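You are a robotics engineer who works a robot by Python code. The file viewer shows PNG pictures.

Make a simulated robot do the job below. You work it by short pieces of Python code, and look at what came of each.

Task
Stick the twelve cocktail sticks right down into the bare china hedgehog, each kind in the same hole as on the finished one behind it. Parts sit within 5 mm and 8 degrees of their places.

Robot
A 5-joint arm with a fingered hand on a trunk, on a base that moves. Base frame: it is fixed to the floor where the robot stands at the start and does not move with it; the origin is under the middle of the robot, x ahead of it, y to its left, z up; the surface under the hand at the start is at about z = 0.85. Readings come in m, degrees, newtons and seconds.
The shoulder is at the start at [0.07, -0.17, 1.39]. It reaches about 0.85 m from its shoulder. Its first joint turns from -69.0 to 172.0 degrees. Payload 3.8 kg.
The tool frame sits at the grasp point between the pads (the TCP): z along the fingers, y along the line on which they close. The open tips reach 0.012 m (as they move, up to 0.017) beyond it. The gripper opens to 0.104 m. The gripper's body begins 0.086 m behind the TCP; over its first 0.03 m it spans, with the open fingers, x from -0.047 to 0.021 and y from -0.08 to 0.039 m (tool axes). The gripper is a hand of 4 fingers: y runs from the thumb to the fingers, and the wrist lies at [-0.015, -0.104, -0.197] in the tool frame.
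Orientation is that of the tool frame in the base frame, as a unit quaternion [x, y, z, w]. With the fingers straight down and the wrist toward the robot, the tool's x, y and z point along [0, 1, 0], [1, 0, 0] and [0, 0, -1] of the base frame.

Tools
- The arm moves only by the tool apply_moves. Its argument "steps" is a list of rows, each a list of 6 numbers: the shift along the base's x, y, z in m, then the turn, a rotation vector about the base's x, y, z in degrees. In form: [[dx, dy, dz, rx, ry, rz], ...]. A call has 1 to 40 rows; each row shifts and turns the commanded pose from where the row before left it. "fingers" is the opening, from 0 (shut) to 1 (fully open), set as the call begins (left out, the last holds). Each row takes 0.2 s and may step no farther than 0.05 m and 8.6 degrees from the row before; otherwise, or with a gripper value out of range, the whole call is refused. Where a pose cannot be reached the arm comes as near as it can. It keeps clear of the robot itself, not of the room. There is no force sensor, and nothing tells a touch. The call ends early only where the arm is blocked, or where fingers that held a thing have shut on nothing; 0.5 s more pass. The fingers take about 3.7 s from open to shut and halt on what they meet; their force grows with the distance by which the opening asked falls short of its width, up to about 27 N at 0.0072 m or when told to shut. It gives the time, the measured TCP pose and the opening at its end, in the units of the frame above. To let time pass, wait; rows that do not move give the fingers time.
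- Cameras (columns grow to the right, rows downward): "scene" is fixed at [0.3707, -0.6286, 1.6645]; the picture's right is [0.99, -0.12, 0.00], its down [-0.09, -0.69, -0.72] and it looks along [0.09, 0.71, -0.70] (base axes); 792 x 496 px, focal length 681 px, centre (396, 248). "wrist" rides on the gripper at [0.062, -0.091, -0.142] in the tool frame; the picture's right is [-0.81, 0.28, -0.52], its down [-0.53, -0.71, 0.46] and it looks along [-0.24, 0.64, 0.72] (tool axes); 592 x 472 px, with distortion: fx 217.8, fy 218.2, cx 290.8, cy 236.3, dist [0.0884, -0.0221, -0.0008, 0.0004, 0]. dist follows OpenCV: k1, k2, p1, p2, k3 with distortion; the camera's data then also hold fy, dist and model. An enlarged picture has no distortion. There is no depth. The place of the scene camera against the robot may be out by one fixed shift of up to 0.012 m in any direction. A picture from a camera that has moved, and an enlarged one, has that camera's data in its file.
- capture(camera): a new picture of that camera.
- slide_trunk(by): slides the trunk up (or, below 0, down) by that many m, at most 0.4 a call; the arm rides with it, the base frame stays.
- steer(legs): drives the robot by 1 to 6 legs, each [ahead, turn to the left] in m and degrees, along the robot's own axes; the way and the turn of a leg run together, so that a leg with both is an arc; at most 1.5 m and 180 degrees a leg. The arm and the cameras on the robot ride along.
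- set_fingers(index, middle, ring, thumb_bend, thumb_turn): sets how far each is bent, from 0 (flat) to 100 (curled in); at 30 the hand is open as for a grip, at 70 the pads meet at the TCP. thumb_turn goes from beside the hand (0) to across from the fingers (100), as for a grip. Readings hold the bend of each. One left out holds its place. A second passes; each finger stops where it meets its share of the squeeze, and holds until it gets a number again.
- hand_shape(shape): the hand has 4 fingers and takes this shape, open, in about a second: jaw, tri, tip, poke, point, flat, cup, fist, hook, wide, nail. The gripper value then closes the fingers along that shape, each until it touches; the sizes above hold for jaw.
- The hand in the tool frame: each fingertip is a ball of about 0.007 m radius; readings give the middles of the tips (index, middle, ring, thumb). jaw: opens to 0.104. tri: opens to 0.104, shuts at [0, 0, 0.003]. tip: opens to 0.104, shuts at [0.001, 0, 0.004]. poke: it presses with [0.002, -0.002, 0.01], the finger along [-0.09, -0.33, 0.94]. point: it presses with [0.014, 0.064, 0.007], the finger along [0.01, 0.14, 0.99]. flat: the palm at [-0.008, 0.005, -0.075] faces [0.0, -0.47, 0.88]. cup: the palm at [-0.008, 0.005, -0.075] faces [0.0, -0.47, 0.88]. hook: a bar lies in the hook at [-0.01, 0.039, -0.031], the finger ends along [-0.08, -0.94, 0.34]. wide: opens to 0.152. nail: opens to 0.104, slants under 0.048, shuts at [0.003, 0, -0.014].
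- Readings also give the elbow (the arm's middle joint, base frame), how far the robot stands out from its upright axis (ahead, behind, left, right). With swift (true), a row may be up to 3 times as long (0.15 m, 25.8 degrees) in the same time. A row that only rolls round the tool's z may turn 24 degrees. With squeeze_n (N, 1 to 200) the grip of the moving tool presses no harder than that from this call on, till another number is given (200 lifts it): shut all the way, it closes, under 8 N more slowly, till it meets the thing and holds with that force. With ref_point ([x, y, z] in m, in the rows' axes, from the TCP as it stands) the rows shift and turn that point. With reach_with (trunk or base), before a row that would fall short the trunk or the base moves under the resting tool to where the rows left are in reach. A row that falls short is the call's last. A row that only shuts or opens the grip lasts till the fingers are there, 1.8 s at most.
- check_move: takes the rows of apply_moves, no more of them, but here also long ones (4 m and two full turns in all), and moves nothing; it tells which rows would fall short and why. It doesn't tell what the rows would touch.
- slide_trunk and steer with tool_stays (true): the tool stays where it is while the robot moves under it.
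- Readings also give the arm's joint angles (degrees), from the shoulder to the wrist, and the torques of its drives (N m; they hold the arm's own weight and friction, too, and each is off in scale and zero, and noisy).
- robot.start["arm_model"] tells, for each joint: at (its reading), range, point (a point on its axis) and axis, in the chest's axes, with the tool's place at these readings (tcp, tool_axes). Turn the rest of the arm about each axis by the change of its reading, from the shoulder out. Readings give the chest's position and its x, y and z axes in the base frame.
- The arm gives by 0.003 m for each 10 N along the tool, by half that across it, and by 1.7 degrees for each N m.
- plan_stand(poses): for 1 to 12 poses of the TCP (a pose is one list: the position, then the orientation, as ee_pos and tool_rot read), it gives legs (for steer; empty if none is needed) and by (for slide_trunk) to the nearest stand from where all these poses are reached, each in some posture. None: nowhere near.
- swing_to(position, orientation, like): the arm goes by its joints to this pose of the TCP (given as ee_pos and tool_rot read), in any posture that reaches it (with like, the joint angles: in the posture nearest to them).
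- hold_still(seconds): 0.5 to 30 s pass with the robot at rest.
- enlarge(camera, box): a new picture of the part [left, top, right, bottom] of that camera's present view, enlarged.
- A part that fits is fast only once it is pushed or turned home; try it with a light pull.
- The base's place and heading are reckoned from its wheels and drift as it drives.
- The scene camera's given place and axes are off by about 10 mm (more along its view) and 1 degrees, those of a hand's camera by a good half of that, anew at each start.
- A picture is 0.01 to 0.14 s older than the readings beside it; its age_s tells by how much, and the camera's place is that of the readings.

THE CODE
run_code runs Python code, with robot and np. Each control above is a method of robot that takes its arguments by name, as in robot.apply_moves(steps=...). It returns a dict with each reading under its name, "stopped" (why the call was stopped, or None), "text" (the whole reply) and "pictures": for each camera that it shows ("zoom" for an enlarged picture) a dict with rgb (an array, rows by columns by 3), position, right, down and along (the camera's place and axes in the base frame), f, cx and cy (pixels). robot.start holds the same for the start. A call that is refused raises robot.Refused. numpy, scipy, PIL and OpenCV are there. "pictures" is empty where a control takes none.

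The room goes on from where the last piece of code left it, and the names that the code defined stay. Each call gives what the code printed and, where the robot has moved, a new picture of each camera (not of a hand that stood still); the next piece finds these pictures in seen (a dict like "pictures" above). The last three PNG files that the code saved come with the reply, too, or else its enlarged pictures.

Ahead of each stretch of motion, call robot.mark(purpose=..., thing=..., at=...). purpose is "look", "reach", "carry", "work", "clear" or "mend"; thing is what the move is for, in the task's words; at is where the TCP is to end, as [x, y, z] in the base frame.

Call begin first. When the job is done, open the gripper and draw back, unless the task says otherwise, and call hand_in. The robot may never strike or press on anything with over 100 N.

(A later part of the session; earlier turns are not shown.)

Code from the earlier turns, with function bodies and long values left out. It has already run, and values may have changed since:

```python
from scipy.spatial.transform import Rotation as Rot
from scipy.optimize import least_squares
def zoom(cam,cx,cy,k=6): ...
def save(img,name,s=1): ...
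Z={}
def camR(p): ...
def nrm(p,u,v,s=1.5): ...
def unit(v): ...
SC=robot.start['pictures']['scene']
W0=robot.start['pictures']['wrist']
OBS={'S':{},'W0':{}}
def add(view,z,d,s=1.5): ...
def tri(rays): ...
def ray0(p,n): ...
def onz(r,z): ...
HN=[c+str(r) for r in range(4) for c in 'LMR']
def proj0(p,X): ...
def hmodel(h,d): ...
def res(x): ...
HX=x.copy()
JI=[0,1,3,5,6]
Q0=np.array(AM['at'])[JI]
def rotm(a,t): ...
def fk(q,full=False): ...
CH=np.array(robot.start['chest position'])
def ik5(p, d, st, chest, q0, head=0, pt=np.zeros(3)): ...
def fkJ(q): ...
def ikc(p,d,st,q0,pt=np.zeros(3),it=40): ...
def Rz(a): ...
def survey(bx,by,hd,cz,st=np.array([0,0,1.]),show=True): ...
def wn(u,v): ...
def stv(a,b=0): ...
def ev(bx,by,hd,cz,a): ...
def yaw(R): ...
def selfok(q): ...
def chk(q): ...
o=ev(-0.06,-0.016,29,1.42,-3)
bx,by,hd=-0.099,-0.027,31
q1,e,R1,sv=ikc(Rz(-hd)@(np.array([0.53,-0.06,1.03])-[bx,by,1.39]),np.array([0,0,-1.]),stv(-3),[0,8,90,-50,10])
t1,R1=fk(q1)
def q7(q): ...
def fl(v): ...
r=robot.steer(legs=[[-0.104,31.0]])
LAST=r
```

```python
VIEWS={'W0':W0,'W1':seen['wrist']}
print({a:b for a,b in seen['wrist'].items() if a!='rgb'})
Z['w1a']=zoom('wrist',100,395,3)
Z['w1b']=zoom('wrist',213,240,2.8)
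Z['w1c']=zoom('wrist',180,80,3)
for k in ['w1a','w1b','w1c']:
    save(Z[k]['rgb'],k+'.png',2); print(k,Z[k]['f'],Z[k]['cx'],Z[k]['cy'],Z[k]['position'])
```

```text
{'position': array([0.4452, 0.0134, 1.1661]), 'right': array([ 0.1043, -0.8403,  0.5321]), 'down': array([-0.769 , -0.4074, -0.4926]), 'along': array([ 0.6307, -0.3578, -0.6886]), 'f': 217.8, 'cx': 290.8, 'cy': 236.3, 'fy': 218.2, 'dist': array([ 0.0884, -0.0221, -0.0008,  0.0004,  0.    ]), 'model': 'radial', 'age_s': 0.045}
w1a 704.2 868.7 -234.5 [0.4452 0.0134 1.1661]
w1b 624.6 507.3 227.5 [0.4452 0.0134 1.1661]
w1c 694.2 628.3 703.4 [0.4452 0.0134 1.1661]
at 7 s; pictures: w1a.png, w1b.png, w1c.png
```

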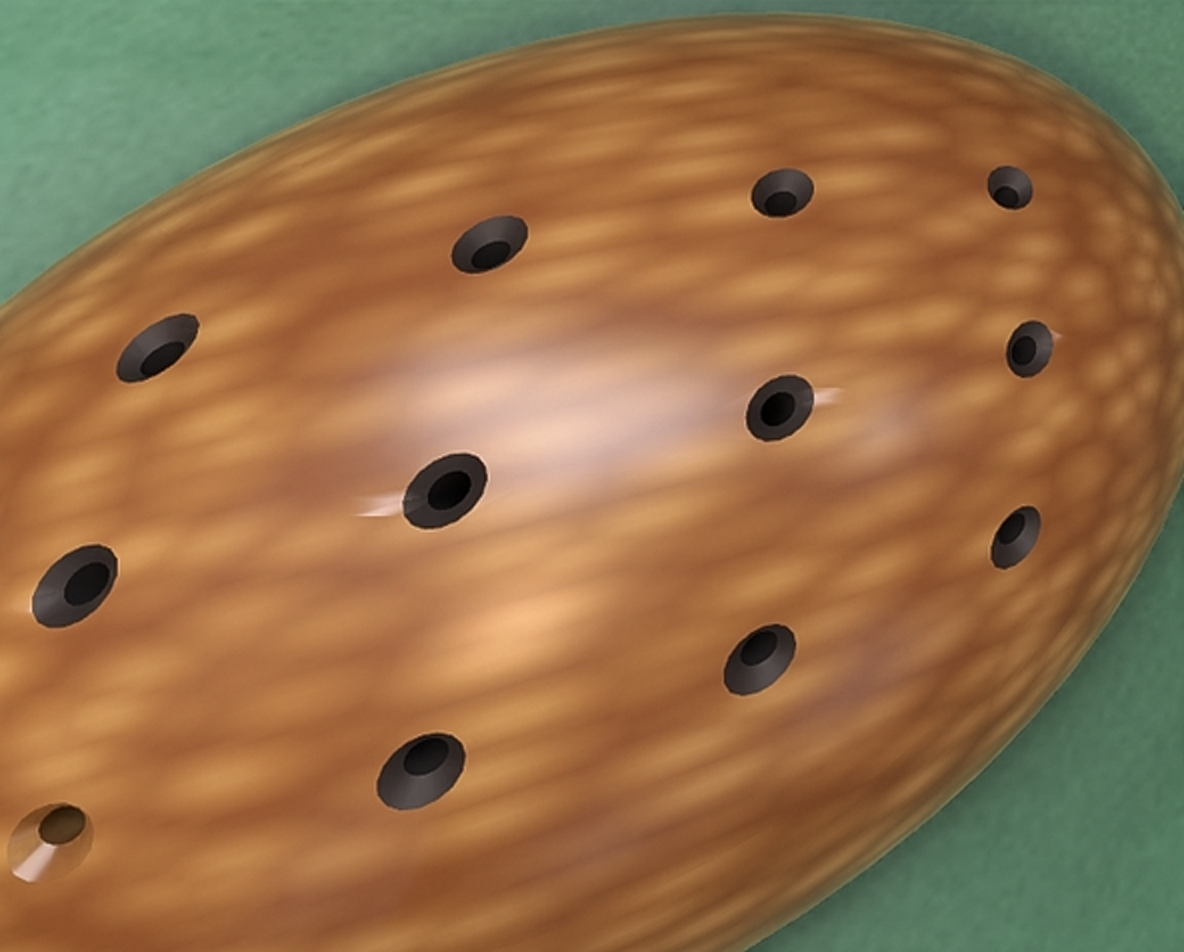

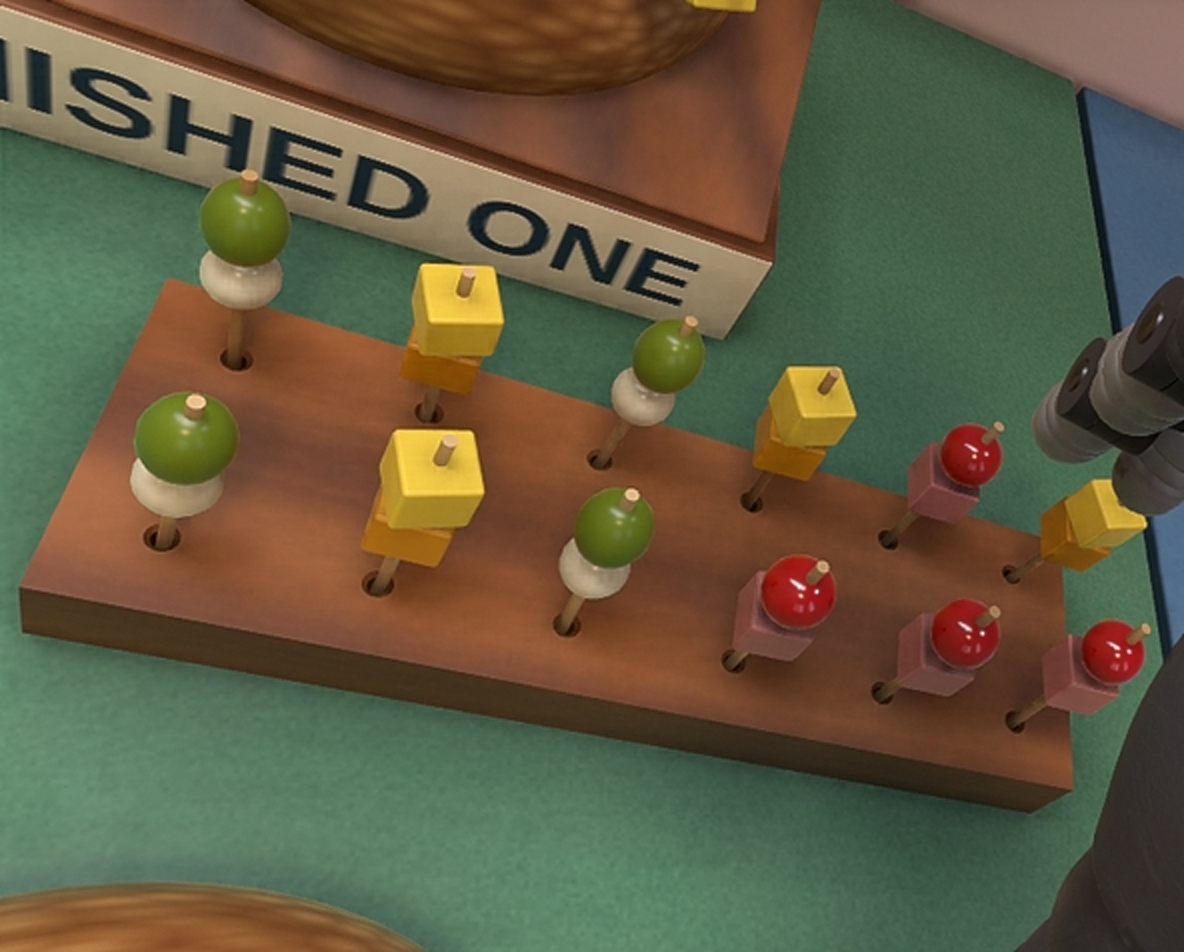

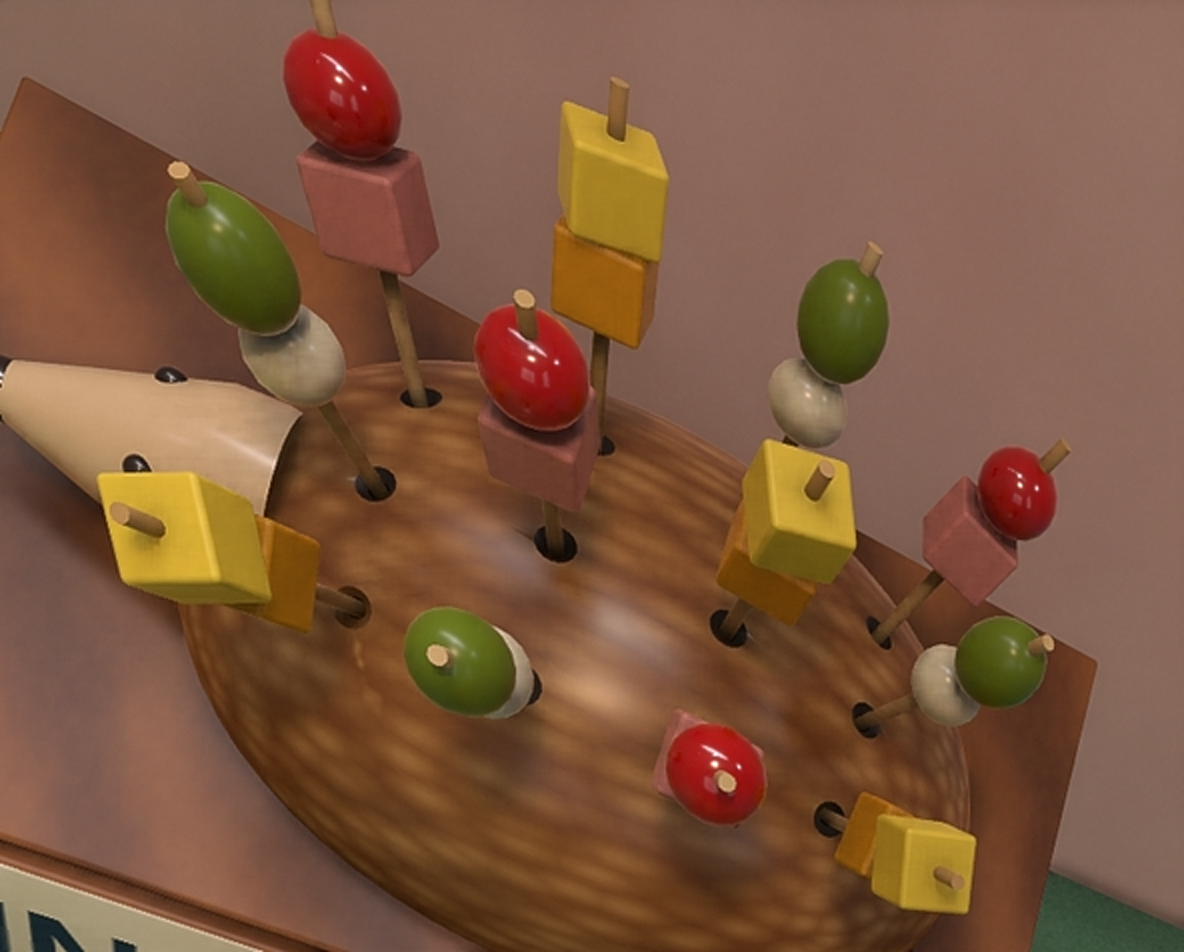

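```python
add('W1',Z['w1a'],dict(R0=(158,347.5),R1=(489.5,244),R2=(782.5,192.5),R3=(1010,187.5),M0=(75,586),M1=(445,491),M2=(780,408),M3=(1029.5,348.5),L0=(50.5,842.5),L1=(421,771),L2=(760,659.5),L3=(1015.5,537)),2)
add('W1',Z['w1b'],dict(hB0=(236,360),hB1=(429,412.5),hB2=(600,460),hB3=(752,502),hB4=(888.5,539.5),hB5=(1012,573.5),hA0=(162,538),hA1=(378,584.5),hA2=(567,625.5),hA3=(734,661),hA4=(883,693),hA5=(1015.5,721.5),
 tB0=(250,176),tB1=(468.5,274.5),tB2=(691.5,322),tB3=(834,373.5),tB4=(999,426.5),tA0=(196.5,402),tA1=(449.5,442),tA2=(632.5,495),tA3=(823,567.5),tA4=(995,611),tA5=(1146.5,629),cA0=(20,588),cA0b=(23,631),cA5=(1072,789),cA5b=(1031,812)),2)
add('W1',Z['w1c'],dict(fR0=(421,398),fM0=(376,484),fL0=(352,607.5),fM1=(556,544),fM2=(728.5,628),fR3=(879,633),fM3=(866.5,720.5),fL3=(829,820),
 gM0=(178.5,170),gR1=(619.5,81),gR2=(875.5,246),gR3=(1064,446),gM1=(524,299.5),gM2=(826.5,469),gM3=(1047,643),gL0=(119,513.5),gL1=(436.5,656),gL2=(726,782.5),gL3=(956.5,883.5)),2)
def toolpose(r): return np.array(r['ee_pos']),Rot.from_quat(r['tool_rot']).as_matrix()
for r_,p_ in ((robot.start,W0),(LAST,VIEWS['W1'])):
    t,R=toolpose(r_); print(R.T@(p_['position']-t),(R.T@camR(p_)).T.ravel())
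for k in OBS['W1']:
    if k in OBS['S'] and k[0] in 'LMRhc':
        p,e=tri([ray0(SC,OBS['S'][k]),ray0(VIEWS['W1'],OBS['W1'][k])]); print(k,p,np.round(e[0],4))
Z['s1h']=zoom('scene',480,275,6); save(Z['s1h']['rgb'],'s1h.png',1.5)
```

```text
[ 0.0622 -0.0912 -0.1415] [-0.8114  0.2734 -0.5166 -0.5312 -0.7135  0.4569 -0.2437  0.6451  0.7242]
[ 0.0625 -0.0906 -0.1419] [-0.8111  0.2749 -0.5163 -0.5324 -0.7125  0.457  -0.2422  0.6456  0.7243]
R0 [0.4638 0.0725 0.8956] 0.007
R1 [0.4804 0.0469 0.9018] 0.0072
R2 [0.4938 0.0175 0.9011] 0.0073
R3 [ 0.5028 -0.0127  0.8931] 0.0075
M0 [0.441  0.0637 0.901 ] 0.0067
M1 [0.4539 0.0355 0.909 ] 0.0069
M2 [0.4678 0.0051 0.9079] 0.0072
M3 [ 0.4811 -0.0242  0.8979] 0.0074
L0 [0.42   0.052  0.8981] 0.0066
L1 [0.4286 0.0231 0.9042] 0.0068
L2 [ 0.4417 -0.006   0.9032] 0.007
L3 [ 0.4583 -0.0325  0.8945] 0.0073
hB0 [0.6452 0.077  0.864 ] 0.0073
hB1 [0.6514 0.0321 0.8664] 0.0074
hB2 [ 0.6577 -0.0124  0.8683] 0.0077
hB3 [ 0.6642 -0.0564  0.8699] 0.0079
hB4 [ 0.6708 -0.1002  0.8713] 0.0081
hB5 [ 0.6775 -0.144   0.8724] 0.0083
hA0 [0.594  0.0679 0.8656] 0.0074
hA1 [0.6005 0.0234 0.8675] 0.0076
hA2 [ 0.6071 -0.0206  0.8691] 0.0079
hA3 [ 0.6139 -0.0645  0.8703] 0.008
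hA4 [ 0.6206 -0.1083  0.8715] 0.0081
hA5 [ 0.6273 -0.1517  0.8726] 0.0084
cA0 [0.5732 0.0845 0.866 ] 0.0075
cA0b [0.5735 0.0842 0.8427] 0.0075
cA5 [ 0.6132 -0.1738  0.8723] 0.0084
cA5b [ 0.6136 -0.1742  0.8491] 0.0086
at 7 s; pictures: s1h.png
```

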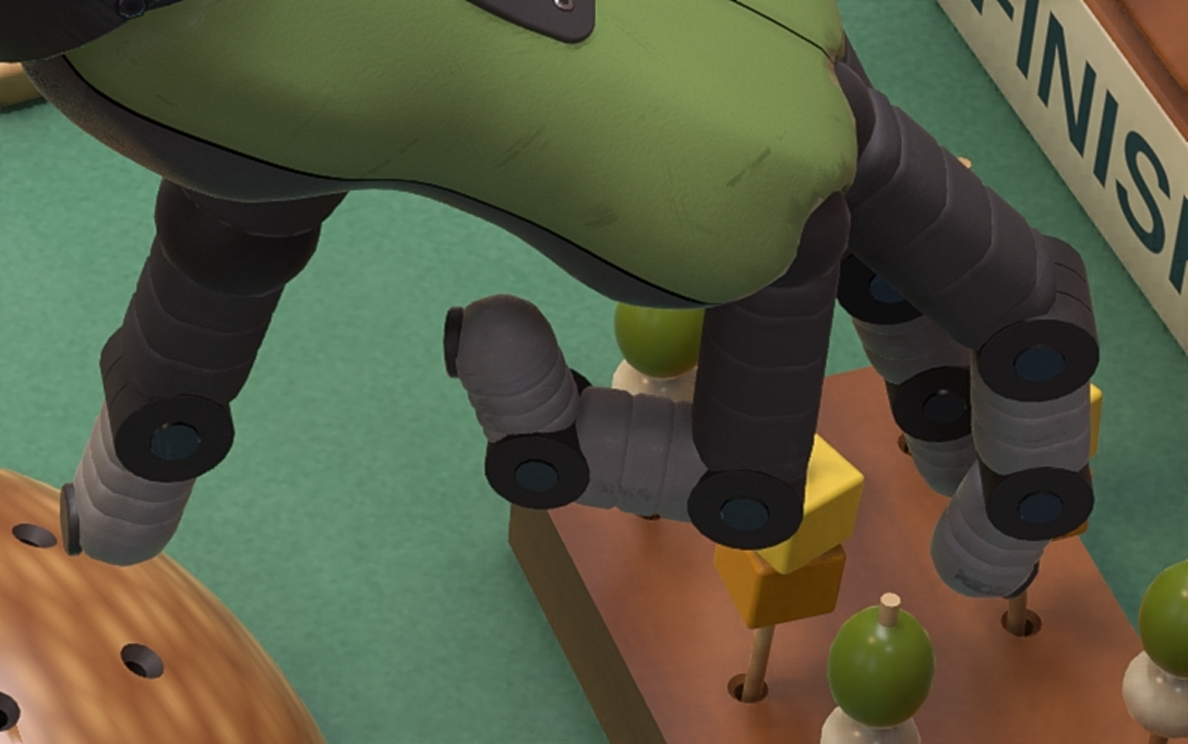

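```python
CT=np.array([0.0623,-0.0909,-0.1417])
CR=camR(dict(right=[-0.8112,0.2742,-0.5165],down=[-0.5318,-0.7130,0.4570],along=[-0.2430,0.6453,0.7243]))
def tool_from_pic(p):
    R=camR(p)@CR.T; return np.array(p['position'])-R@CT,R
FT0=np.array(robot.start['fingertips']);FT1=np.array(LAST['fingertips'])
WT=[(FT0[0],nrm(Z['w0b'],316,374)),(FT0[1],nrm(Z['w0b'],418,441)),(FT0[2],nrm(Z['w0b'],534,488))]   # tool points in wrist cam
ST=[('W1',FT1[3],nrm(Z['s1h'],122,517)),('W1',FT1[1],nrm(Z['s1h'],982,547))]  # tool points in scene cam
def rv(v): return Rot.from_rotvec(v).as_matrix()
PAR=dict(sc=np.zeros(6),wc=np.zeros(6),bare=np.r_[HX[:2],0.905,HX[2]],fin=HX[3:9].copy(),h=HX[9:29].copy(),d=HX[29:41].copy(),L=HX[41:42].copy(),
         rack=np.array([0.597,0.066,0.873,0.16,0.044,0.05]))
RN=[c+str(i) for c in 'AB' for i in range(6)]
for k in ['t'+n for n in RN]+['cA0','cA0b','cA5','cA5b','cB5','cB5b']:
    PAR[k]=onz(ray0(SC,OBS['S'][k]),0.94 if k[0]=='t' else 0.85 if k[-1]=='b' else 0.873)
SCR=camR(SC)
VT={}
def vtool(v,A):
    if v not in VT: VT[v]=tool_from_pic(VIEWS[v])
    t,R=VT[v]; e=A.get('v'+v,np.zeros(6)); return t+e[:3],rv(e[3:])@R
def mount(A): return CT+A['wc'][:3],rv(A['wc'][3:])@CR
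def campose(v,A):
    if v[0]=='S': return SC['position']+A['sc'][:3],rv(A['sc'][3:])@SCR
    t,R=vtool(v,A); ct,cr=mount(A); return t+R@ct,R@cr
def points(A):
    X={k:v for k,v in A.items() if k[0] in 'tcp'}
    P,D=hmodel(A['h'],A['d']);Rb=rv([0,0,A['bare'][3]]);Rf=Rot.from_euler('ZYX',A['fin'][3:]).as_matrix()
    for k in HN:
        X[k]=Rb@P[k]+A['bare'][:3];X['d'+k]=Rb@D[k]
        X['f'+k]=Rf@P[k]+A['fin'][:3];X['g'+k]=X['f'+k]+A['L'][0]*Rf@D[k]
    r=A['rack'];Rr=rv([0,0,r[3]])
    for k in RN: X['h'+k]=r[:3]+Rr@np.array([r[5]*(k[0]=='B'),-r[4]*int(k[1]),0])
    return X,P
def pj(c,X): q=c[1].T@(X-c[0]); return q[:2]/q[2]
def bares(A,lab=None):
    X,P=points(A);r=[]
    def ad(n,v):
        r.append(np.atleast_1d(v))
        if lab is not None: lab[n]=v
    for v,ob in OBS.items():
        c=campose(v,A); sg=0.00015 if v=='S' else 0.0007
        for k,n in ob.items(): ad(v+':'+k,(pj(c,X[k])-n)/(sg*(2 if k[0]=='c' else 1)))
        if v!='S':
            e=A['v'+v]
            ad('v'+v,e/(np.array([.006,.006,.0007,.002,.002,.01]) if v=='W0' else np.array([.0007]*3+[.002]*3)))
    for i,(p,n) in enumerate(WT): ad('wt%d'%i,(pj(mount(A),p)-n)/0.003)
    for i,(v,p,n) in enumerate(ST):
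        t,R=vtool(v,A); ad('st%d'%i,(pj(campose('S',A),t+R@p)-n)/0.0007)
    ad('sc',A['sc']/np.array([.012]*3+[.015]*3)); ad('wc',A['wc']/np.array([.004]*3+[.008]*3))
    ad('gauge',np.array([P['M2'][2],P['M1'][1]+P['M2'][1]])*1e4)
    ad('lev',np.array([X[k][2]-A['rack'][2] for k in ('cA0','cA5','cB5')]+[X['cA0b'][2]-X['cA5b'][2],X['cB5b'][2]-X['cA5b'][2]])/0.0003)
    ad('tab',(X['cA5b'][2]-0.85)/0.004)
    return np.concatenate(r)
def runba(show=True):
    for v in OBS:
        if v!='S': PAR.setdefault('v'+v,np.zeros(6))
    ks=list(PAR);ix=np.cumsum([0]+[len(PAR[k]) for k in ks])
    un=lambda x:{k:x[ix[i]:ix[i+1]] for i,k in enumerate(ks)}
    s=least_squares(lambda x:bares(un(x)),np.concatenate([PAR[k] for k in ks]),loss='soft_l1',f_scale=2,x_scale='jac',max_nfev=25)
    PAR.update(un(s.x));sd=un(np.sqrt(np.diag(np.linalg.pinv(s.jac.T@s.jac))))
    lab={};bares(PAR,lab)
    print('rms',np.sqrt(np.mean(s.fun**2)),'big',{k:np.round(v,1).tolist() for k,v in lab.items() if np.abs(v).max()>2.5})
    for k in ks:
        if k in('sc','wc','bare','fin','L','rack') or k[0]=='v': print(k,PAR[k],'+-',sd[k])
    global X; X,P=points(PAR)
    return lab
lab=runba()
P,D=hmodel(PAR['h'],PAR['d'])
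for k in HN: print(k,X[k],P[k],np.degrees(np.arctan(D[k][:2]/D[k][2])))
for k in RN: print(k,X['h'+k],X['t'+k]-X['h'+k])
print(X['cA5b'])
```

```text
rms 1.5515135712657995 big {'S:hA0': [-2.5, -4.5], 'S:hA1': [-1.6, -3.0], 'S:cA0': [-1.8, -2.5], 'S:cA0b': [-1.0, -3.2], 'W0:hA3': [4.8, -0.1], 'W0:hA4': [2.6, 0.3], 'W0:cA5': [-0.7, 4.8], 'vW0': [1.3, -0.9, 3.8, -1.4, -1.1, -1.5], 'W1:hB0': [5.6, -0.8], 'W1:hB1': [2.8, 0.2], 'W1:hB4': [-5.0, -0.0], 'W1:hB5': [-7.8, -0.1], 'W1:hA0': [6.3, 0.3], 'W1:hA1': [4.3, 0.3], 'W1:hA4': [-3.6, -0.1], 'W1:hA5': [-5.7, -0.2], 'W1:gR3': [0.8, -3.1], 'vW1': [12.5, 1.2, 0.1, 0.2, -2.1, 0.6], 'st0': [-0.5, -7.1]}
sc [-0.0002 -0.0002 -0.0009  0.0011  0.0008 -0.0002] +- [0.0062 0.0039 0.0039 0.0021 0.0027 0.0072]
wc [ 0.0017  0.0031 -0.0026 -0.0052 -0.     -0.007 ] +- [0.0013 0.001  0.001  0.0033 0.0025 0.007 ]
bare [0.4678 0.0231 0.9053 0.4215] +- [0.0064 0.0015 0.0013 0.0072]
fin [ 0.7608  0.0915  0.987   0.2143 -0.5059  0.0026] +- [0.0069 0.0018 0.0011 0.0073 0.0027 0.0025]
L [0.0623] +- [0.0004]
rack [0.5981 0.0668 0.8736 0.1682 0.0437 0.0506] +- [0.0066 0.0014 0.0014 0.0072 0.0003 0.0003]
vW0 [ 0.008  -0.0057  0.0027 -0.0028 -0.0022 -0.0147] +- [0.0057 0.0022 0.0011 0.002  0.0021 0.0028]
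vW1 [ 0.0088  0.0009  0.      0.0003 -0.0043  0.0011] +- [0.0061 0.0009 0.0007 0.0017 0.0025 0.0021]
L0 [0.426  0.0567 0.8904] [-0.0244  0.0477 -0.0148] [-27.9466  23.4133]
M0 [0.4475 0.0684 0.8944] [ 0.      0.0496 -0.0109] [ 0.     23.3577]
R0 [0.4706 0.0767 0.8904] [ 0.0244  0.0477 -0.0148] [27.9466 23.4133]
L1 [0.435  0.0263 0.8988] [-0.0287  0.0163 -0.0064] [-27.7055   8.2365]
M1 [0.4608 0.0388 0.9044] [ 0.      0.0172 -0.0009] [0.     8.1028]
R1 [0.4873 0.0498 0.8988] [ 0.0287  0.0163 -0.0064] [27.7055  8.2365]
L2 [ 0.4484 -0.0038  0.8996] [-0.0287 -0.0166 -0.0056] [-27.621   -5.8362]
M2 [0.4749 0.0075 0.9052] [ 0.     -0.0172 -0.    ] [ 0.     -5.8221]
R2 [0.5008 0.0197 0.8996] [ 0.0287 -0.0166 -0.0056] [27.621  -5.8362]
L3 [ 0.4652 -0.0309  0.8922] [-0.0245 -0.0483 -0.0131] [-27.4203 -20.8919]
M3 [ 0.4883 -0.0224  0.8965] [ 0.     -0.0499 -0.0088] [  0.     -20.8726]
R3 [ 0.5099 -0.0109  0.8922] [ 0.0245 -0.0483 -0.0131] [ 27.4203 -20.8919]
A0 [0.5981 0.0668 0.8736] [-0.0028 -0.0022  0.0621]
A1 [0.6054 0.0237 0.8736] [ 0.0027 -0.0007  0.0628]
A2 [ 0.6127 -0.0193  0.8736] [0.0004 0.0051 0.0634]
A3 [ 0.6201 -0.0624  0.8736] [-0.005   0.003   0.0641]
A4 [ 0.6274 -0.1054  0.8736] [-0.005   0.001   0.0647]
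A5 [ 0.6347 -0.1484  0.8736] [ 0.0017 -0.0009  0.0655]
B0 [0.648  0.0752 0.8736] [0.0014 0.0055 0.0625]
B1 [0.6553 0.0322 0.8736] [-0.0049  0.0034  0.0629]
B2 [ 0.6626 -0.0109  0.8736] [ 0.0027 -0.0016  0.0642]
B3 [ 0.6699 -0.0539  0.8736] [0.0006 0.0042 0.0645]
B4 [ 0.6772 -0.0969  0.8736] [ 0.0016 -0.0006  0.0654]
B5 [ 0.6845 -0.14    0.8736] [-0.0042 -0.0039  0.0657]
[ 0.6212 -0.1715  0.8499]
at 7 s; pictures: none, as the robot has not moved
```

```python
def gn(f,x,it=8,hub=2.5):
    for i in range(it):
        r=f(x);J=np.empty((len(r),len(x)))
        for j in range(len(x)):
            y=x.copy();y[j]+=1e-7;J[:,j]=(f(y)-r)/1e-7
        w=np.ones(len(r))
        for _ in range(1 if i<2 else 6):
            dx=np.linalg.lstsq(J*w[:,None],-r*w,rcond=None)[0]
            w=np.sqrt(np.minimum(1,hub/np.maximum(np.abs(r+J@dx),1e-9)))
        x=x+dx
        if i>=2 and np.abs(dx).max()<2e-5: break
    return x,f(x),J
def runba(show=('sc','wc','bare','fin','L','rack','v')):
    for v in OBS:
        if v!='S': PAR.setdefault('v'+v,np.zeros(6))
    ks=list(PAR);ix=np.cumsum([0]+[len(PAR[k]) for k in ks])
    un=lambda x:{k:x[ix[i]:ix[i+1]] for i,k in enumerate(ks)}
    x,r,J=gn(lambda x:bares(un(x)),np.concatenate([PAR[k] for k in ks]))
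    PAR.update(un(x));sd=un(np.sqrt(np.diag(np.linalg.pinv(J.T@J))))
    lab={};bares(PAR,lab)
    print('rms',np.sqrt(np.mean(r**2)),'big',{k:np.round(v,1).tolist() for k,v in lab.items() if np.abs(v).max()>2.5})
    for k in ks:
        if k in show or (k[0]=='v' and 'v' in show): print(k,PAR[k],'+-',sd[k])
    global X; X,P=points(PAR)
    return lab
lab=runba()
P,D=hmodel(PAR['h'],PAR['d'])
for k in HN: print(k,X[k],P[k],np.degrees(np.arctan(D[k][:2]/D[k][2])))
for k in RN: print(k,X['h'+k],X['t'+k]-X['h'+k])
print(X['cA5b'],{k:v for k,v in lab.items() if k[:2] in('st','wt')})
```

```text
rms 0.5989850254446921 big {'W0:cA5': [-1.3, 4.2]}
sc [-0.0013 -0.0041 -0.0109  0.0188  0.022  -0.0117] +- [0.0035 0.0031 0.0033 0.001  0.0019 0.0052]
wc [ 0.0032  0.0057 -0.0057  0.0102  0.0081  0.0081] +- [0.0009 0.0008 0.0008 0.0023 0.0018 0.005 ]
bare [0.4574 0.0262 0.9105 0.407 ] +- [0.0011 0.0011 0.0011 0.0052]
fin [ 0.7506  0.0887  0.9871  0.1917 -0.4876  0.0015] +- [0.0017 0.0015 0.0009 0.0052 0.002  0.0023]
L [0.0615] +- [0.0003]
rack [0.5873 0.0692 0.8757 0.1479 0.0437 0.0497] +- [0.0012 0.0011 0.0012 0.0052 0.0002 0.0003]
vW0 [-0.0042 -0.0034 -0.0001 -0.0002 -0.001  -0.0113] +- [0.002  0.0019 0.0006 0.0016 0.0016 0.0025]
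vW1 [0.0001 0.0001 0.0001 0.0007 0.0012 0.0008] +- [0.0007 0.0007 0.0006 0.0016 0.0016 0.0019]
L0 [0.4163 0.0604 0.8973] [-0.0242  0.0477 -0.0132] [-27.8912  22.4338]
M0 [0.4379 0.0715 0.9012] [ 0.      0.0494 -0.0093] [ 0.     22.3708]
R0 [0.4608 0.0795 0.8973] [ 0.0242  0.0477 -0.0132] [27.8912 22.4338]
L1 [0.4249 0.0299 0.905 ] [-0.0284  0.0163 -0.0055] [-27.8207   7.1872]
M1 [0.4507 0.0418 0.9104] [ 0.      0.0171 -0.0001] [0.     7.0573]
R1 [0.4771 0.0524 0.905 ] [ 0.0284  0.0163 -0.0055] [27.8207  7.1872]
L2 [ 0.4378 -0.0001  0.905 ] [-0.0284 -0.0164 -0.0055] [-27.8593  -6.9792]
M2 [0.4642 0.0105 0.9105] [ 0.     -0.0171  0.    ] [ 0.     -6.9769]
R2 [0.49   0.0224 0.905 ] [ 0.0284 -0.0164 -0.0055] [27.8593 -6.9792]
L3 [ 0.454  -0.0272  0.8969] [-0.0243 -0.0476 -0.0136] [-27.7938 -22.2109]
M3 [ 0.477  -0.0192  0.9011] [ 0.     -0.0494 -0.0094] [  0.     -22.1729]
R3 [ 0.4986 -0.008   0.8969] [ 0.0243 -0.0476 -0.0136] [ 27.7938 -22.2109]
A0 [0.5873 0.0692 0.8757] [-0.0022 -0.0042  0.0637]
A1 [0.5938 0.026  0.8757] [ 0.0036 -0.0023  0.0634]
A2 [ 0.6002 -0.0173  0.8757] [0.0017 0.0039 0.0634]
A3 [ 0.6067 -0.0605  0.8757] [-0.0035  0.0022  0.0634]
A4 [ 0.6131 -0.1038  0.8757] [-0.0032  0.0006  0.0633]
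A5 [ 0.6195 -0.147   0.8757] [ 0.0035 -0.0011  0.0634]
B0 [0.6365 0.0766 0.8757] [0.0024 0.0037 0.0634]
B1 [0.6429 0.0333 0.8757] [-0.0037  0.0022  0.063 ]
B2 [ 0.6494 -0.0099  0.8757] [ 0.0041 -0.0024  0.0633]
B3 [ 0.6558 -0.0532  0.8757] [0.0023 0.0037 0.0631]
B4 [ 0.6623 -0.0964  0.8757] [ 0.0035 -0.0007  0.0633]
B5 [ 0.6687 -0.1397  0.8757] [-0.0024 -0.0039  0.0636]
[ 0.6056 -0.169   0.8522] {'wt0': array([ 0.4617, -0.659 ]), 'wt1': array([ 0.0507, -0.4682]), 'wt2': array([-0.408 ,  1.1445]), 'st0': array([ 0.0737, -1.5078]), 'st1': array([0.1122, 1.2285])}
at 7 s; pictures: none, as the robot has not moved
```

```python
del OBS['W0']['cA5']
def chest(r):
    M=np.array(r['chest axes']).T;u,_,vt=np.linalg.svd(M); return np.array(r['chest position']),u@vt
def qnow(r): return np.array(r['joint angles'])[JI]
def rvd(R): return np.degrees(Rot.from_matrix(R).as_rotvec())
c,Rc=chest(LAST);t,R=fk(qnow(LAST));tm,Rm=toolpose(LAST)
print(c+Rc@t-tm,rvd(Rc@R@Rm.T))
CMD=[tm.copy(),Rm.copy()]
def smooth_path(wps,blend=0.01,v=0.15,w=30,acc=0.3,vend=None):
    # wps: list of (p,d[,vmax of the leg that ends here]); returns samples each 0.2 s
    Pn=np.array([np.r_[a[0],np.array(a[1])*0.1] for a in wps]);vm=[a[2] if len(a)>2 else v for a in wps]
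    dense=[Pn[0]];vs=[vm[1]];cur=Pn[0]
    for i in range(1,len(Pn)):
        if i<len(Pn)-1:
            l0=np.linalg.norm(Pn[i]-Pn[i-1]);l1=np.linalg.norm(Pn[i+1]-Pn[i]);b=blend[i-1] if hasattr(blend,'__len__') else blend
            b0,b1=(b if hasattr(b,'__len__') else (b,b))
            A=Pn[i]+(Pn[i-1]-Pn[i])*min(b0/l0,0.95 if i==1 else 0.5);B=Pn[i]+(Pn[i+1]-Pn[i])*min(b1/l1,0.95 if i==len(Pn)-2 else 0.5)
        else: A=B=Pn[i]
        for s in np.linspace(0,1,41)[1:]: dense.append(cur+(A-cur)*s);vs.append(vm[i])
        if i<len(Pn)-1:
            for s in np.linspace(0,1,21)[1:]: dense.append((1-s)**2*A+2*s*(1-s)*Pn[i]+s*s*B);vs.append(vm[i]*(1-s)+vm[i+1]*s)
        cur=B
    dense=np.array(dense);vs=np.array(vs);dd=np.diff(dense,axis=0)
    ds=np.sqrt(np.sum(dd[:,:3]**2,1)+np.sum(dd[:,3:]**2,1)*(10*np.degrees(1)*v/w)**2)+1e-9
    vs[0]=vs[-1]=0.004
    for i in range(1,len(vs)): vs[i]=min(vs[i],np.sqrt(vs[i-1]**2+2*acc*ds[i-1]))
    for i in range(len(vs)-2,-1,-1): vs[i]=min(vs[i],np.sqrt(vs[i+1]**2+2*acc*ds[i]))
    T=np.r_[0,np.cumsum(ds/(0.5*(vs[1:]+vs[:-1])))];n=max(1,int(np.ceil(T[-1]/0.2)))
    ts=np.linspace(0,T[-1],n+1)
    S=np.array([np.interp(ts,T,dense[:,j]) for j in range(6)]).T
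    return [(s[:3],unit(s[3:])) for s in S]
def plan(wps,pt,st,dcz=0,check=True,**kw):
    # wps in commanded coordinates: tool point pt at p, tool direction st along d
    c,Rc=chest(LAST);t0,R0=CMD
    S=smooth_path([(t0+R0@pt,R0@st)]+list(wps),**kw);q=qnow(LAST);poses=[];qs=[];svm=9;n=len(S)-1
    for i,(p,d) in enumerate(S):
        cc=c+[0,0,dcz*i/n]
        q,e,R,sv=ikc(Rc.T@(p-cc),Rc.T@d,st,q,pt);svm=min(svm,sv)
        if e>1e-3: raise Exception('ik %d %s %s'%(i,q,e))
        R=Rc@R
        if i==0: dy=np.radians(rvd(R0@R.T)@d)
        R=rotm(d,dy*max(0,1-i/max(n,8)))@R
        poses.append((p-R@pt,R));qs.append(q)
    rows=[fl(np.r_[b[0]-a[0],rvd(b[1]@a[1].T)]) for a,b in zip(poses[:-1],poses[1:])]
    A=np.array(rows)
    print('plan: %d rows, max step %.3f m %.1f deg, q end %s, yaw %.0f, sv %.2f, yaw resid %.1f'%(len(rows),np.linalg.norm(A[:,:3],axis=1).max(),np.linalg.norm(A[:,3:],axis=1).max(),q.round(1),yaw(R),svm,np.degrees(dy)))
    if check:
        r=robot.check_move(steps=rows);tx=r['text'].split('\n')[0]
        if 'row ' in tx: raise Exception(tx)
    return dict(rows=rows,poses=poses,qs=qs)
def go(pl,purpose,thing,**kw):
    global LAST
    robot.mark(purpose=purpose,thing=thing,at=fl(pl['poses'][-1][0]))
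    r=robot.apply_moves(steps=pl['rows'],**kw);LAST=r
    CMD[0],CMD[1]=pl['poses'][-1]
    rep(r);return r
def rep(r):
    tm,Rm=toolpose(r)
    print('t',r['clock'],'stopped',r['stopped'],'pos',tm,'err mm',((tm-CMD[0])*1e3).round(1),'deg',rvd(Rm@CMD[1].T).round(2),'open',r['opening'],'cz',r['chest position'][2],'q',qnow(r))
    print('   tips',(np.array(r['fingertips'])[[0,1,3]]*1e3).round(1).tolist(),'bend',r['bend'])
def stick_in_rack(k):
    top=X['t'+k];h=X['h'+k];piv=h-[0,0,0.010];d=unit(piv-top);return top+0.0147*d,d
g,d=stick_in_rack('A3');print(g,d)
PT=np.array([0,0,0.005])
pl=plan([(g-0.06*d,d),(g-0.03*d,d)],PT,stv(-3),blend=0.025,v=0.07)
print(robot.check_move(steps=pl['rows'])['text'])
```

```text
[-0.0012  0.0011  0.0002] [ 0.1021 -0.0138 -0.0144]
[ 0.6039 -0.0588  0.9244] [ 0.0475 -0.0298 -0.9984]
plan: 9 rows, max step 0.013 m 1.3 deg, q end [ 18.6  23.5  85.  -67.5  31.4], yaw -1, sv 0.47, yaw resid -0.1
Traceback (most recent call last):
  File "code20", line 65, in <module>
    pl=plan([(g-0.06*d,d),(g-0.03*d,d)],PT,stv(-3),blend=0.025,v=0.07)
  File "code20", line 49, in plan
    if 'row ' in tx: raise Exception(tx)
                     ^^^^^^^^^^^^^^^^^^^
Exception: every row is in reach
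at 7 s; pictures: scene, wrist
```

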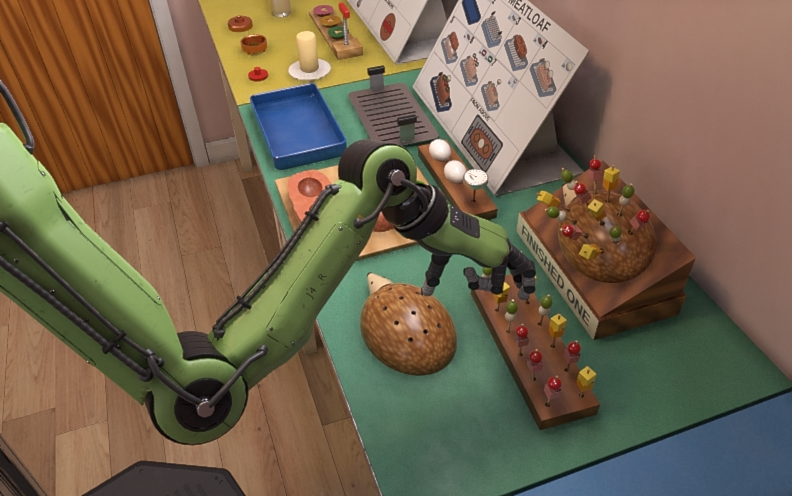

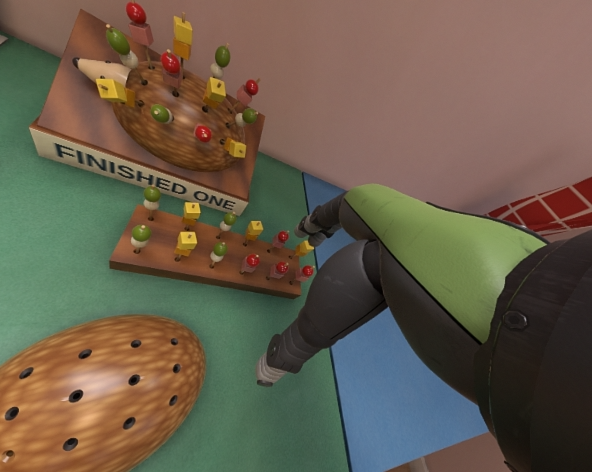

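```python
_plan=plan
def plan(wps,pt,st,**kw):
    pl=_plan(wps,pt,st,check=False,**kw)
    tx=robot.check_move(steps=pl['rows'])['text'].split('\n')[0]
    if 'every row is in reach' not in tx: raise Exception(tx)
    return pl
KIND=dict(r='cocktail stick with cherry and ham',g='cocktail stick with olive and onion',y='cocktail stick with pineapple and cheese')
pl=plan([(g-0.06*d,d),(g-0.033*d,d)],PT,stv(-3),blend=0.025,v=0.047)
go(pl,'reach',KIND['r'],fingers=0.27)
def zoomat(cam,Xw,view=None,k=6):
    # enlarged picture around a base-frame point
    if cam=='scene':
        n=pj(campose('S',PAR),Xw);return zoom('scene',396+681.4*n[0],248+681.4*n[1],k)
    n=pj(campose(view,PAR),Xw);r2=n@n;n=n*(1+0.0884*r2-0.0221*r2*r2)
    return zoom('wrist',290.8+217.8*n[0],236.3+218.2*n[1],k)
def newview(name):
    VIEWS[name]=robot.capture(camera='wrist')['pictures']['wrist'];VT.pop(name,None);return name
v=newview('W2')
Z['a']=zoomat('scene',g+[0,0,0.025]);Z['b']=zoomat('wrist',g+[0,0,0.025],v,5);Z['c']=zoomat('wrist',X['hA1']+[0.02,0,0.02],v,2.6)
save(Z['a']['rgb'],'a.png',1.5);save(Z['b']['rgb'],'b.png',1.5);save(Z['c']['rgb'],'c.png',2)
```

```text
plan: 12 rows, max step 0.009 m 0.9 deg, q end [ 18.6  23.5  85.4 -68.1  31.5], yaw -2, sv 0.47, yaw resid -0.1
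t 9.9 stopped None pos [ 0.6006 -0.0568  0.9636] err mm [-1.2  0.8  1.3] deg [ 0.02 -0.01 -0.13] open 0.0279 cz 1.3895 q [ 18.4  23.5  85.9 -68.3  31.6]
   tips [[9.0, 21.0, 3.6], [-8.4, 20.7, 3.4], [-0.4, -22.0, 3.0]] bend [59.0, 59.0, 95.0, 60.0, 100.0]
at 10 s; pictures: scene, wrist, a.png, b.png, c.png
```

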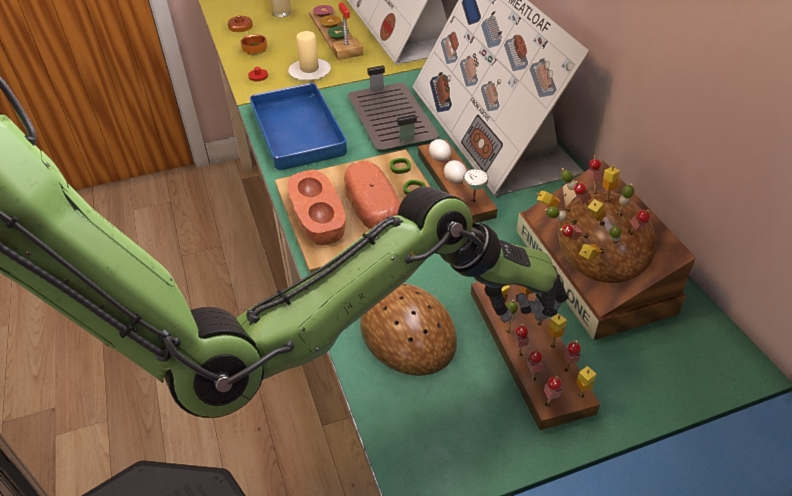

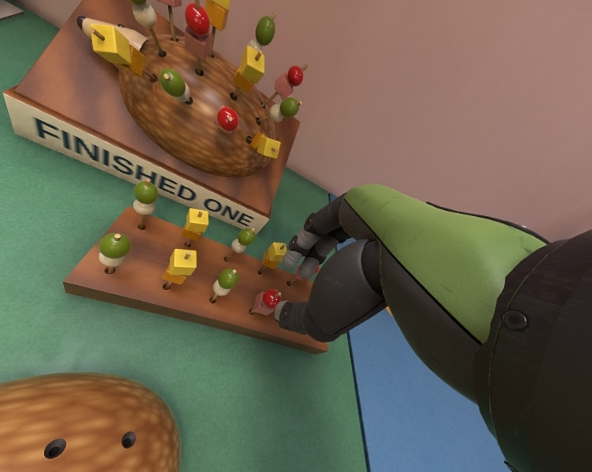

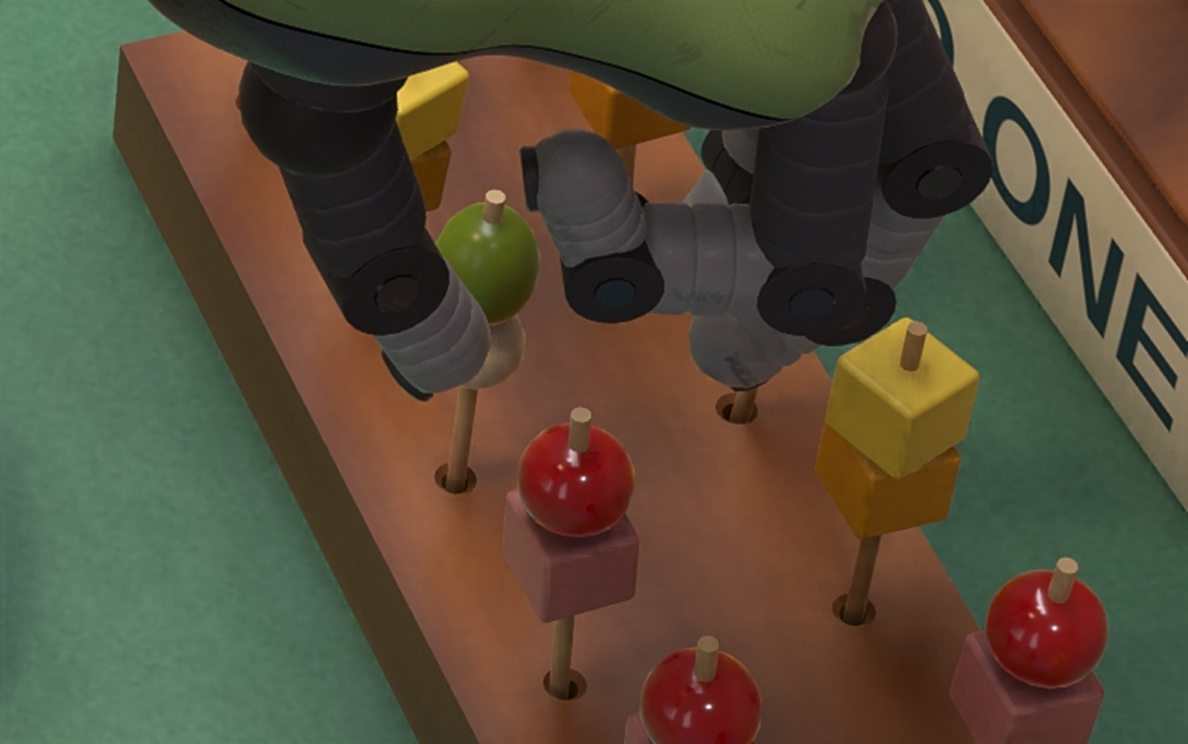

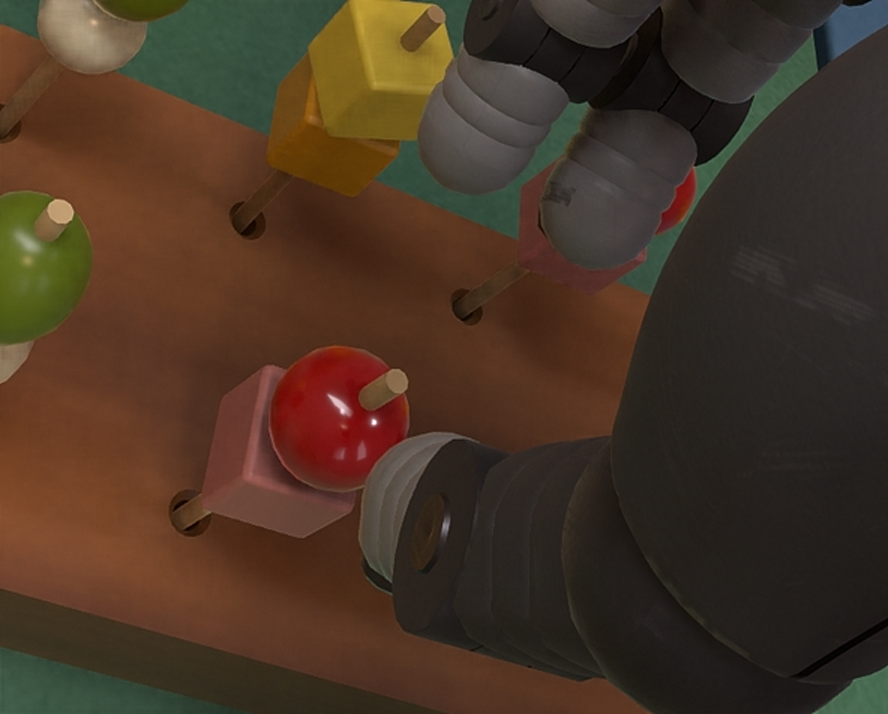

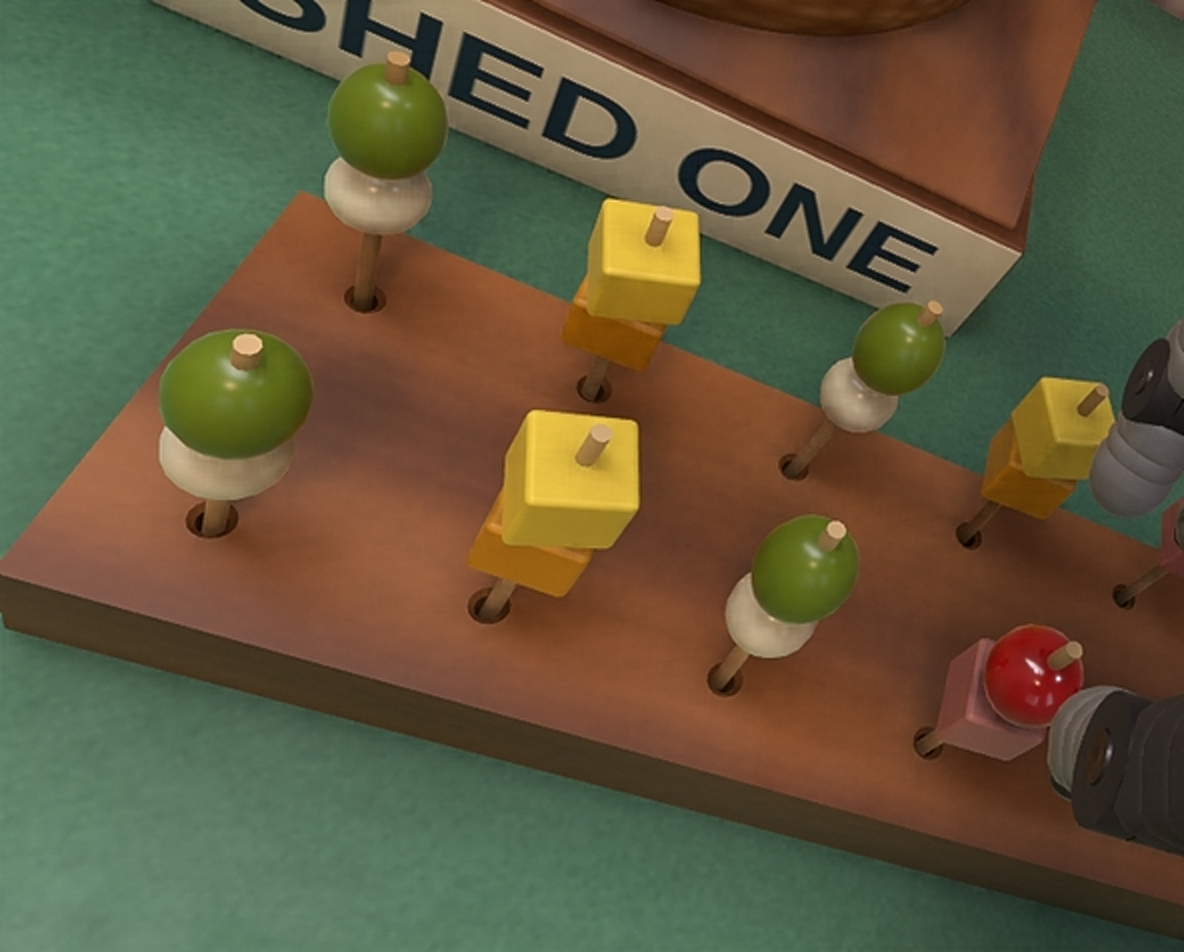

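```python
add('W2',Z['c'],dict(hB0=(365,298),hB1=(594,388.5),hB2=(794,466),hB3=(969.5,535),hB4=(1124,597),hA0=(212.5,520),hA1=(489,605.5),hA2=(725,680),hA3=(929,743),
 tB0=(399.5,59),tB1=(662,213.5),tB2=(935,307),tB3=(1101,390),tA0=(248,344),tA1=(601,432),tA2=(836.5,529),tA3=(1075,650)),2)
FT=np.array(LAST['fingertips'])
WT+=[(FT[0],nrm(Z['b'],474,137)),(FT[1],nrm(Z['b'],597,212))]
ST+=[('W2',FT[3],nrm(Z['a'],442,346)),('W2',FT[1],nrm(Z['a'],737,341))]
lab=runba()
print({k:v.round(1) for k,v in lab.items() if k[:2] in('st','wt')})
t,R=vtool('W2',PAR)
def rayv(v,n): c=campose(v,PAR); return c[0],unit(c[1]@np.array([n[0],n[1],1]))
ch,e=tri([rayv('S',nrm(Z['a'],576.5,478.5)),rayv('W2',nrm(Z['b'],340,418.5))])
g,d=stick_in_rack('A3')
print('cherry',ch,e,g,'in tool',R.T@(ch-t),R.T@d, 'true-cmd',t-CMD[0],rvd(R@CMD[1].T))
print('dia',116/1.5/Z['a']['f']*(campose('S',PAR)[1].T@(ch-campose('S',PAR)[0]))[2])
```

```text
rms 0.5495008789268617 big {}
sc [-0.0028 -0.0048 -0.0088  0.0186  0.0215 -0.0142] +- [0.0031 0.0027 0.0029 0.001  0.0018 0.0045]
wc [ 0.0041  0.0054 -0.006   0.0093  0.0086  0.0111] +- [0.0007 0.0007 0.0007 0.002  0.0016 0.0044]
bare [0.4582 0.0272 0.9102 0.4044] +- [0.0009 0.0009 0.0008 0.0045]
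fin [ 0.7525  0.0892  0.9872  0.1893 -0.4879  0.0015] +- [0.0013 0.0011 0.0007 0.0045 0.002  0.0022]
L [0.0617] +- [0.0003]
rack [0.5886 0.07   0.8754 0.1457 0.0438 0.0499] +- [0.0009 0.0008 0.0009 0.0045 0.0002 0.0002]
vW0 [-0.004  -0.0042 -0.0001 -0.0007 -0.0007 -0.0099] +- [0.0018 0.0016 0.0006 0.0015 0.0016 0.0021]
vW1 [ 0.0008  0.0002  0.0004 -0.0002  0.0016  0.0011] +- [0.0005 0.0005 0.0005 0.0013 0.0014 0.0015]
vW2 [-0.0007 -0.0001 -0.0003  0.0015 -0.0004 -0.0003] +- [0.0005 0.0005 0.0005 0.0014 0.0014 0.0015]
{'wt0': array([ 0.9, -0.3]), 'wt1': array([ 0.4, -0.3]), 'wt2': array([-0.1,  1.3]), 'wt3': array([-0. , -0.3]), 'wt4': array([-0.7, -0.7]), 'st0': array([ 0.5, -0.9]), 'st1': array([0. , 1.5]), 'st2': array([-0.7, -0.1]), 'st3': array([-0.2, -0.3])}
cherry [ 0.6047 -0.0583  0.9243] [np.float64(0.00014999074880669543), np.float64(0.0001499907488067708)] [ 0.6048 -0.0584  0.9243] in tool [ 0.0001 -0.0013  0.0394] [-0.0013 -0.0504  0.9987] true-cmd [0.0004 0.0003 0.0013] [0.0736 0.0752 0.113 ]
dia 0.017731115360423908
at 10 s; pictures: none, as the robot has not moved
```

```python
OFF=np.array([0.0003,0.0003,0.0011])   # true minus commanded
PG=np.array([0,0.001,0.0033])
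pl=plan([(g-OFF,d)],PG,stv(-3),v=0.05)
go(pl,'reach',KIND['r'],fingers=0.24)
v=newview('W3')
Z['a']=zoomat('scene',g);Z['b']=zoomat('wrist',g,v,6)
def grip(f,sq=None,n=1):
    global LAST
    kw={} if sq is None else dict(squeeze_n=sq)
    r=robot.apply_moves(steps=[[0]*6]*n,fingers=f,**kw);LAST=r;rep(r);return r
def duo(zs,zw,name,s=1):
    a,b=zs['rgb'],zw['rgb'];H=max(a.shape[0],b.shape[0]);im=np.zeros((H,a.shape[1]+b.shape[1],3),np.uint8)
    im[:a.shape[0],:a.shape[1]]=a;im[:b.shape[0],a.shape[1]:]=b;save(im,name,s)
duo(Z['a'],Z['b'],'a.png')
r=grip(0,8);print(r['text'][:200])
v=newview('W4')
Z['c']=zoomat('scene',g);Z['d']=zoomat('wrist',g,v,6);duo(Z['c'],Z['d'],'b.png')
```

```text
plan: 5 rows, max step 0.009 m 0.5 deg, q end [ 17.9  22.5  79.4 -60.7  30. ], yaw 0, sv 0.51, yaw resid 0.0
t 11.2 stopped None pos [ 0.603  -0.0578  0.9258] err mm [-0.2  0.8 -0.6] deg [ 0.26  0.24 -0.18] open 0.0235 cz 1.3895 q [ 17.9  22.4  79.5 -60.9  30.1]
   tips [[8.6, 19.3, 3.9], [-8.7, 18.8, 4.6], [-0.4, -20.2, 2.8]] bend [61.0, 60.0, 95.0, 61.0, 100.0]
t 12.7 stopped None pos [ 0.603  -0.0581  0.9262] err mm [-0.2  0.5 -0.2] deg [ 0.26  0.24 -0.18] open 0.0071 cz 1.3895 q [ 17.8  22.4  79.6 -61.   30.2]
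   tips [[8.6, 11.5, 4.0], [-8.6, 12.2, 4.7], [1.0, -13.0, 3.6]] bend [66.0, 65.0, 97.0, 67.0, 100.0]
clock: 12.7
ee_pos: [0.603, -0.0581, 0.9262]
tool_rot: [0.706, 0.707, 0.025, 0.043]
opening: 0.0071
shape: tri
bend: [66.0, 65.0, 97.0, 67.0, 100.0]
fingertips: [[0.0086, 0.0115, 0.004], [-0.0086, 0.0
at 13 s; pictures: scene, wrist, a.png, b.png
```

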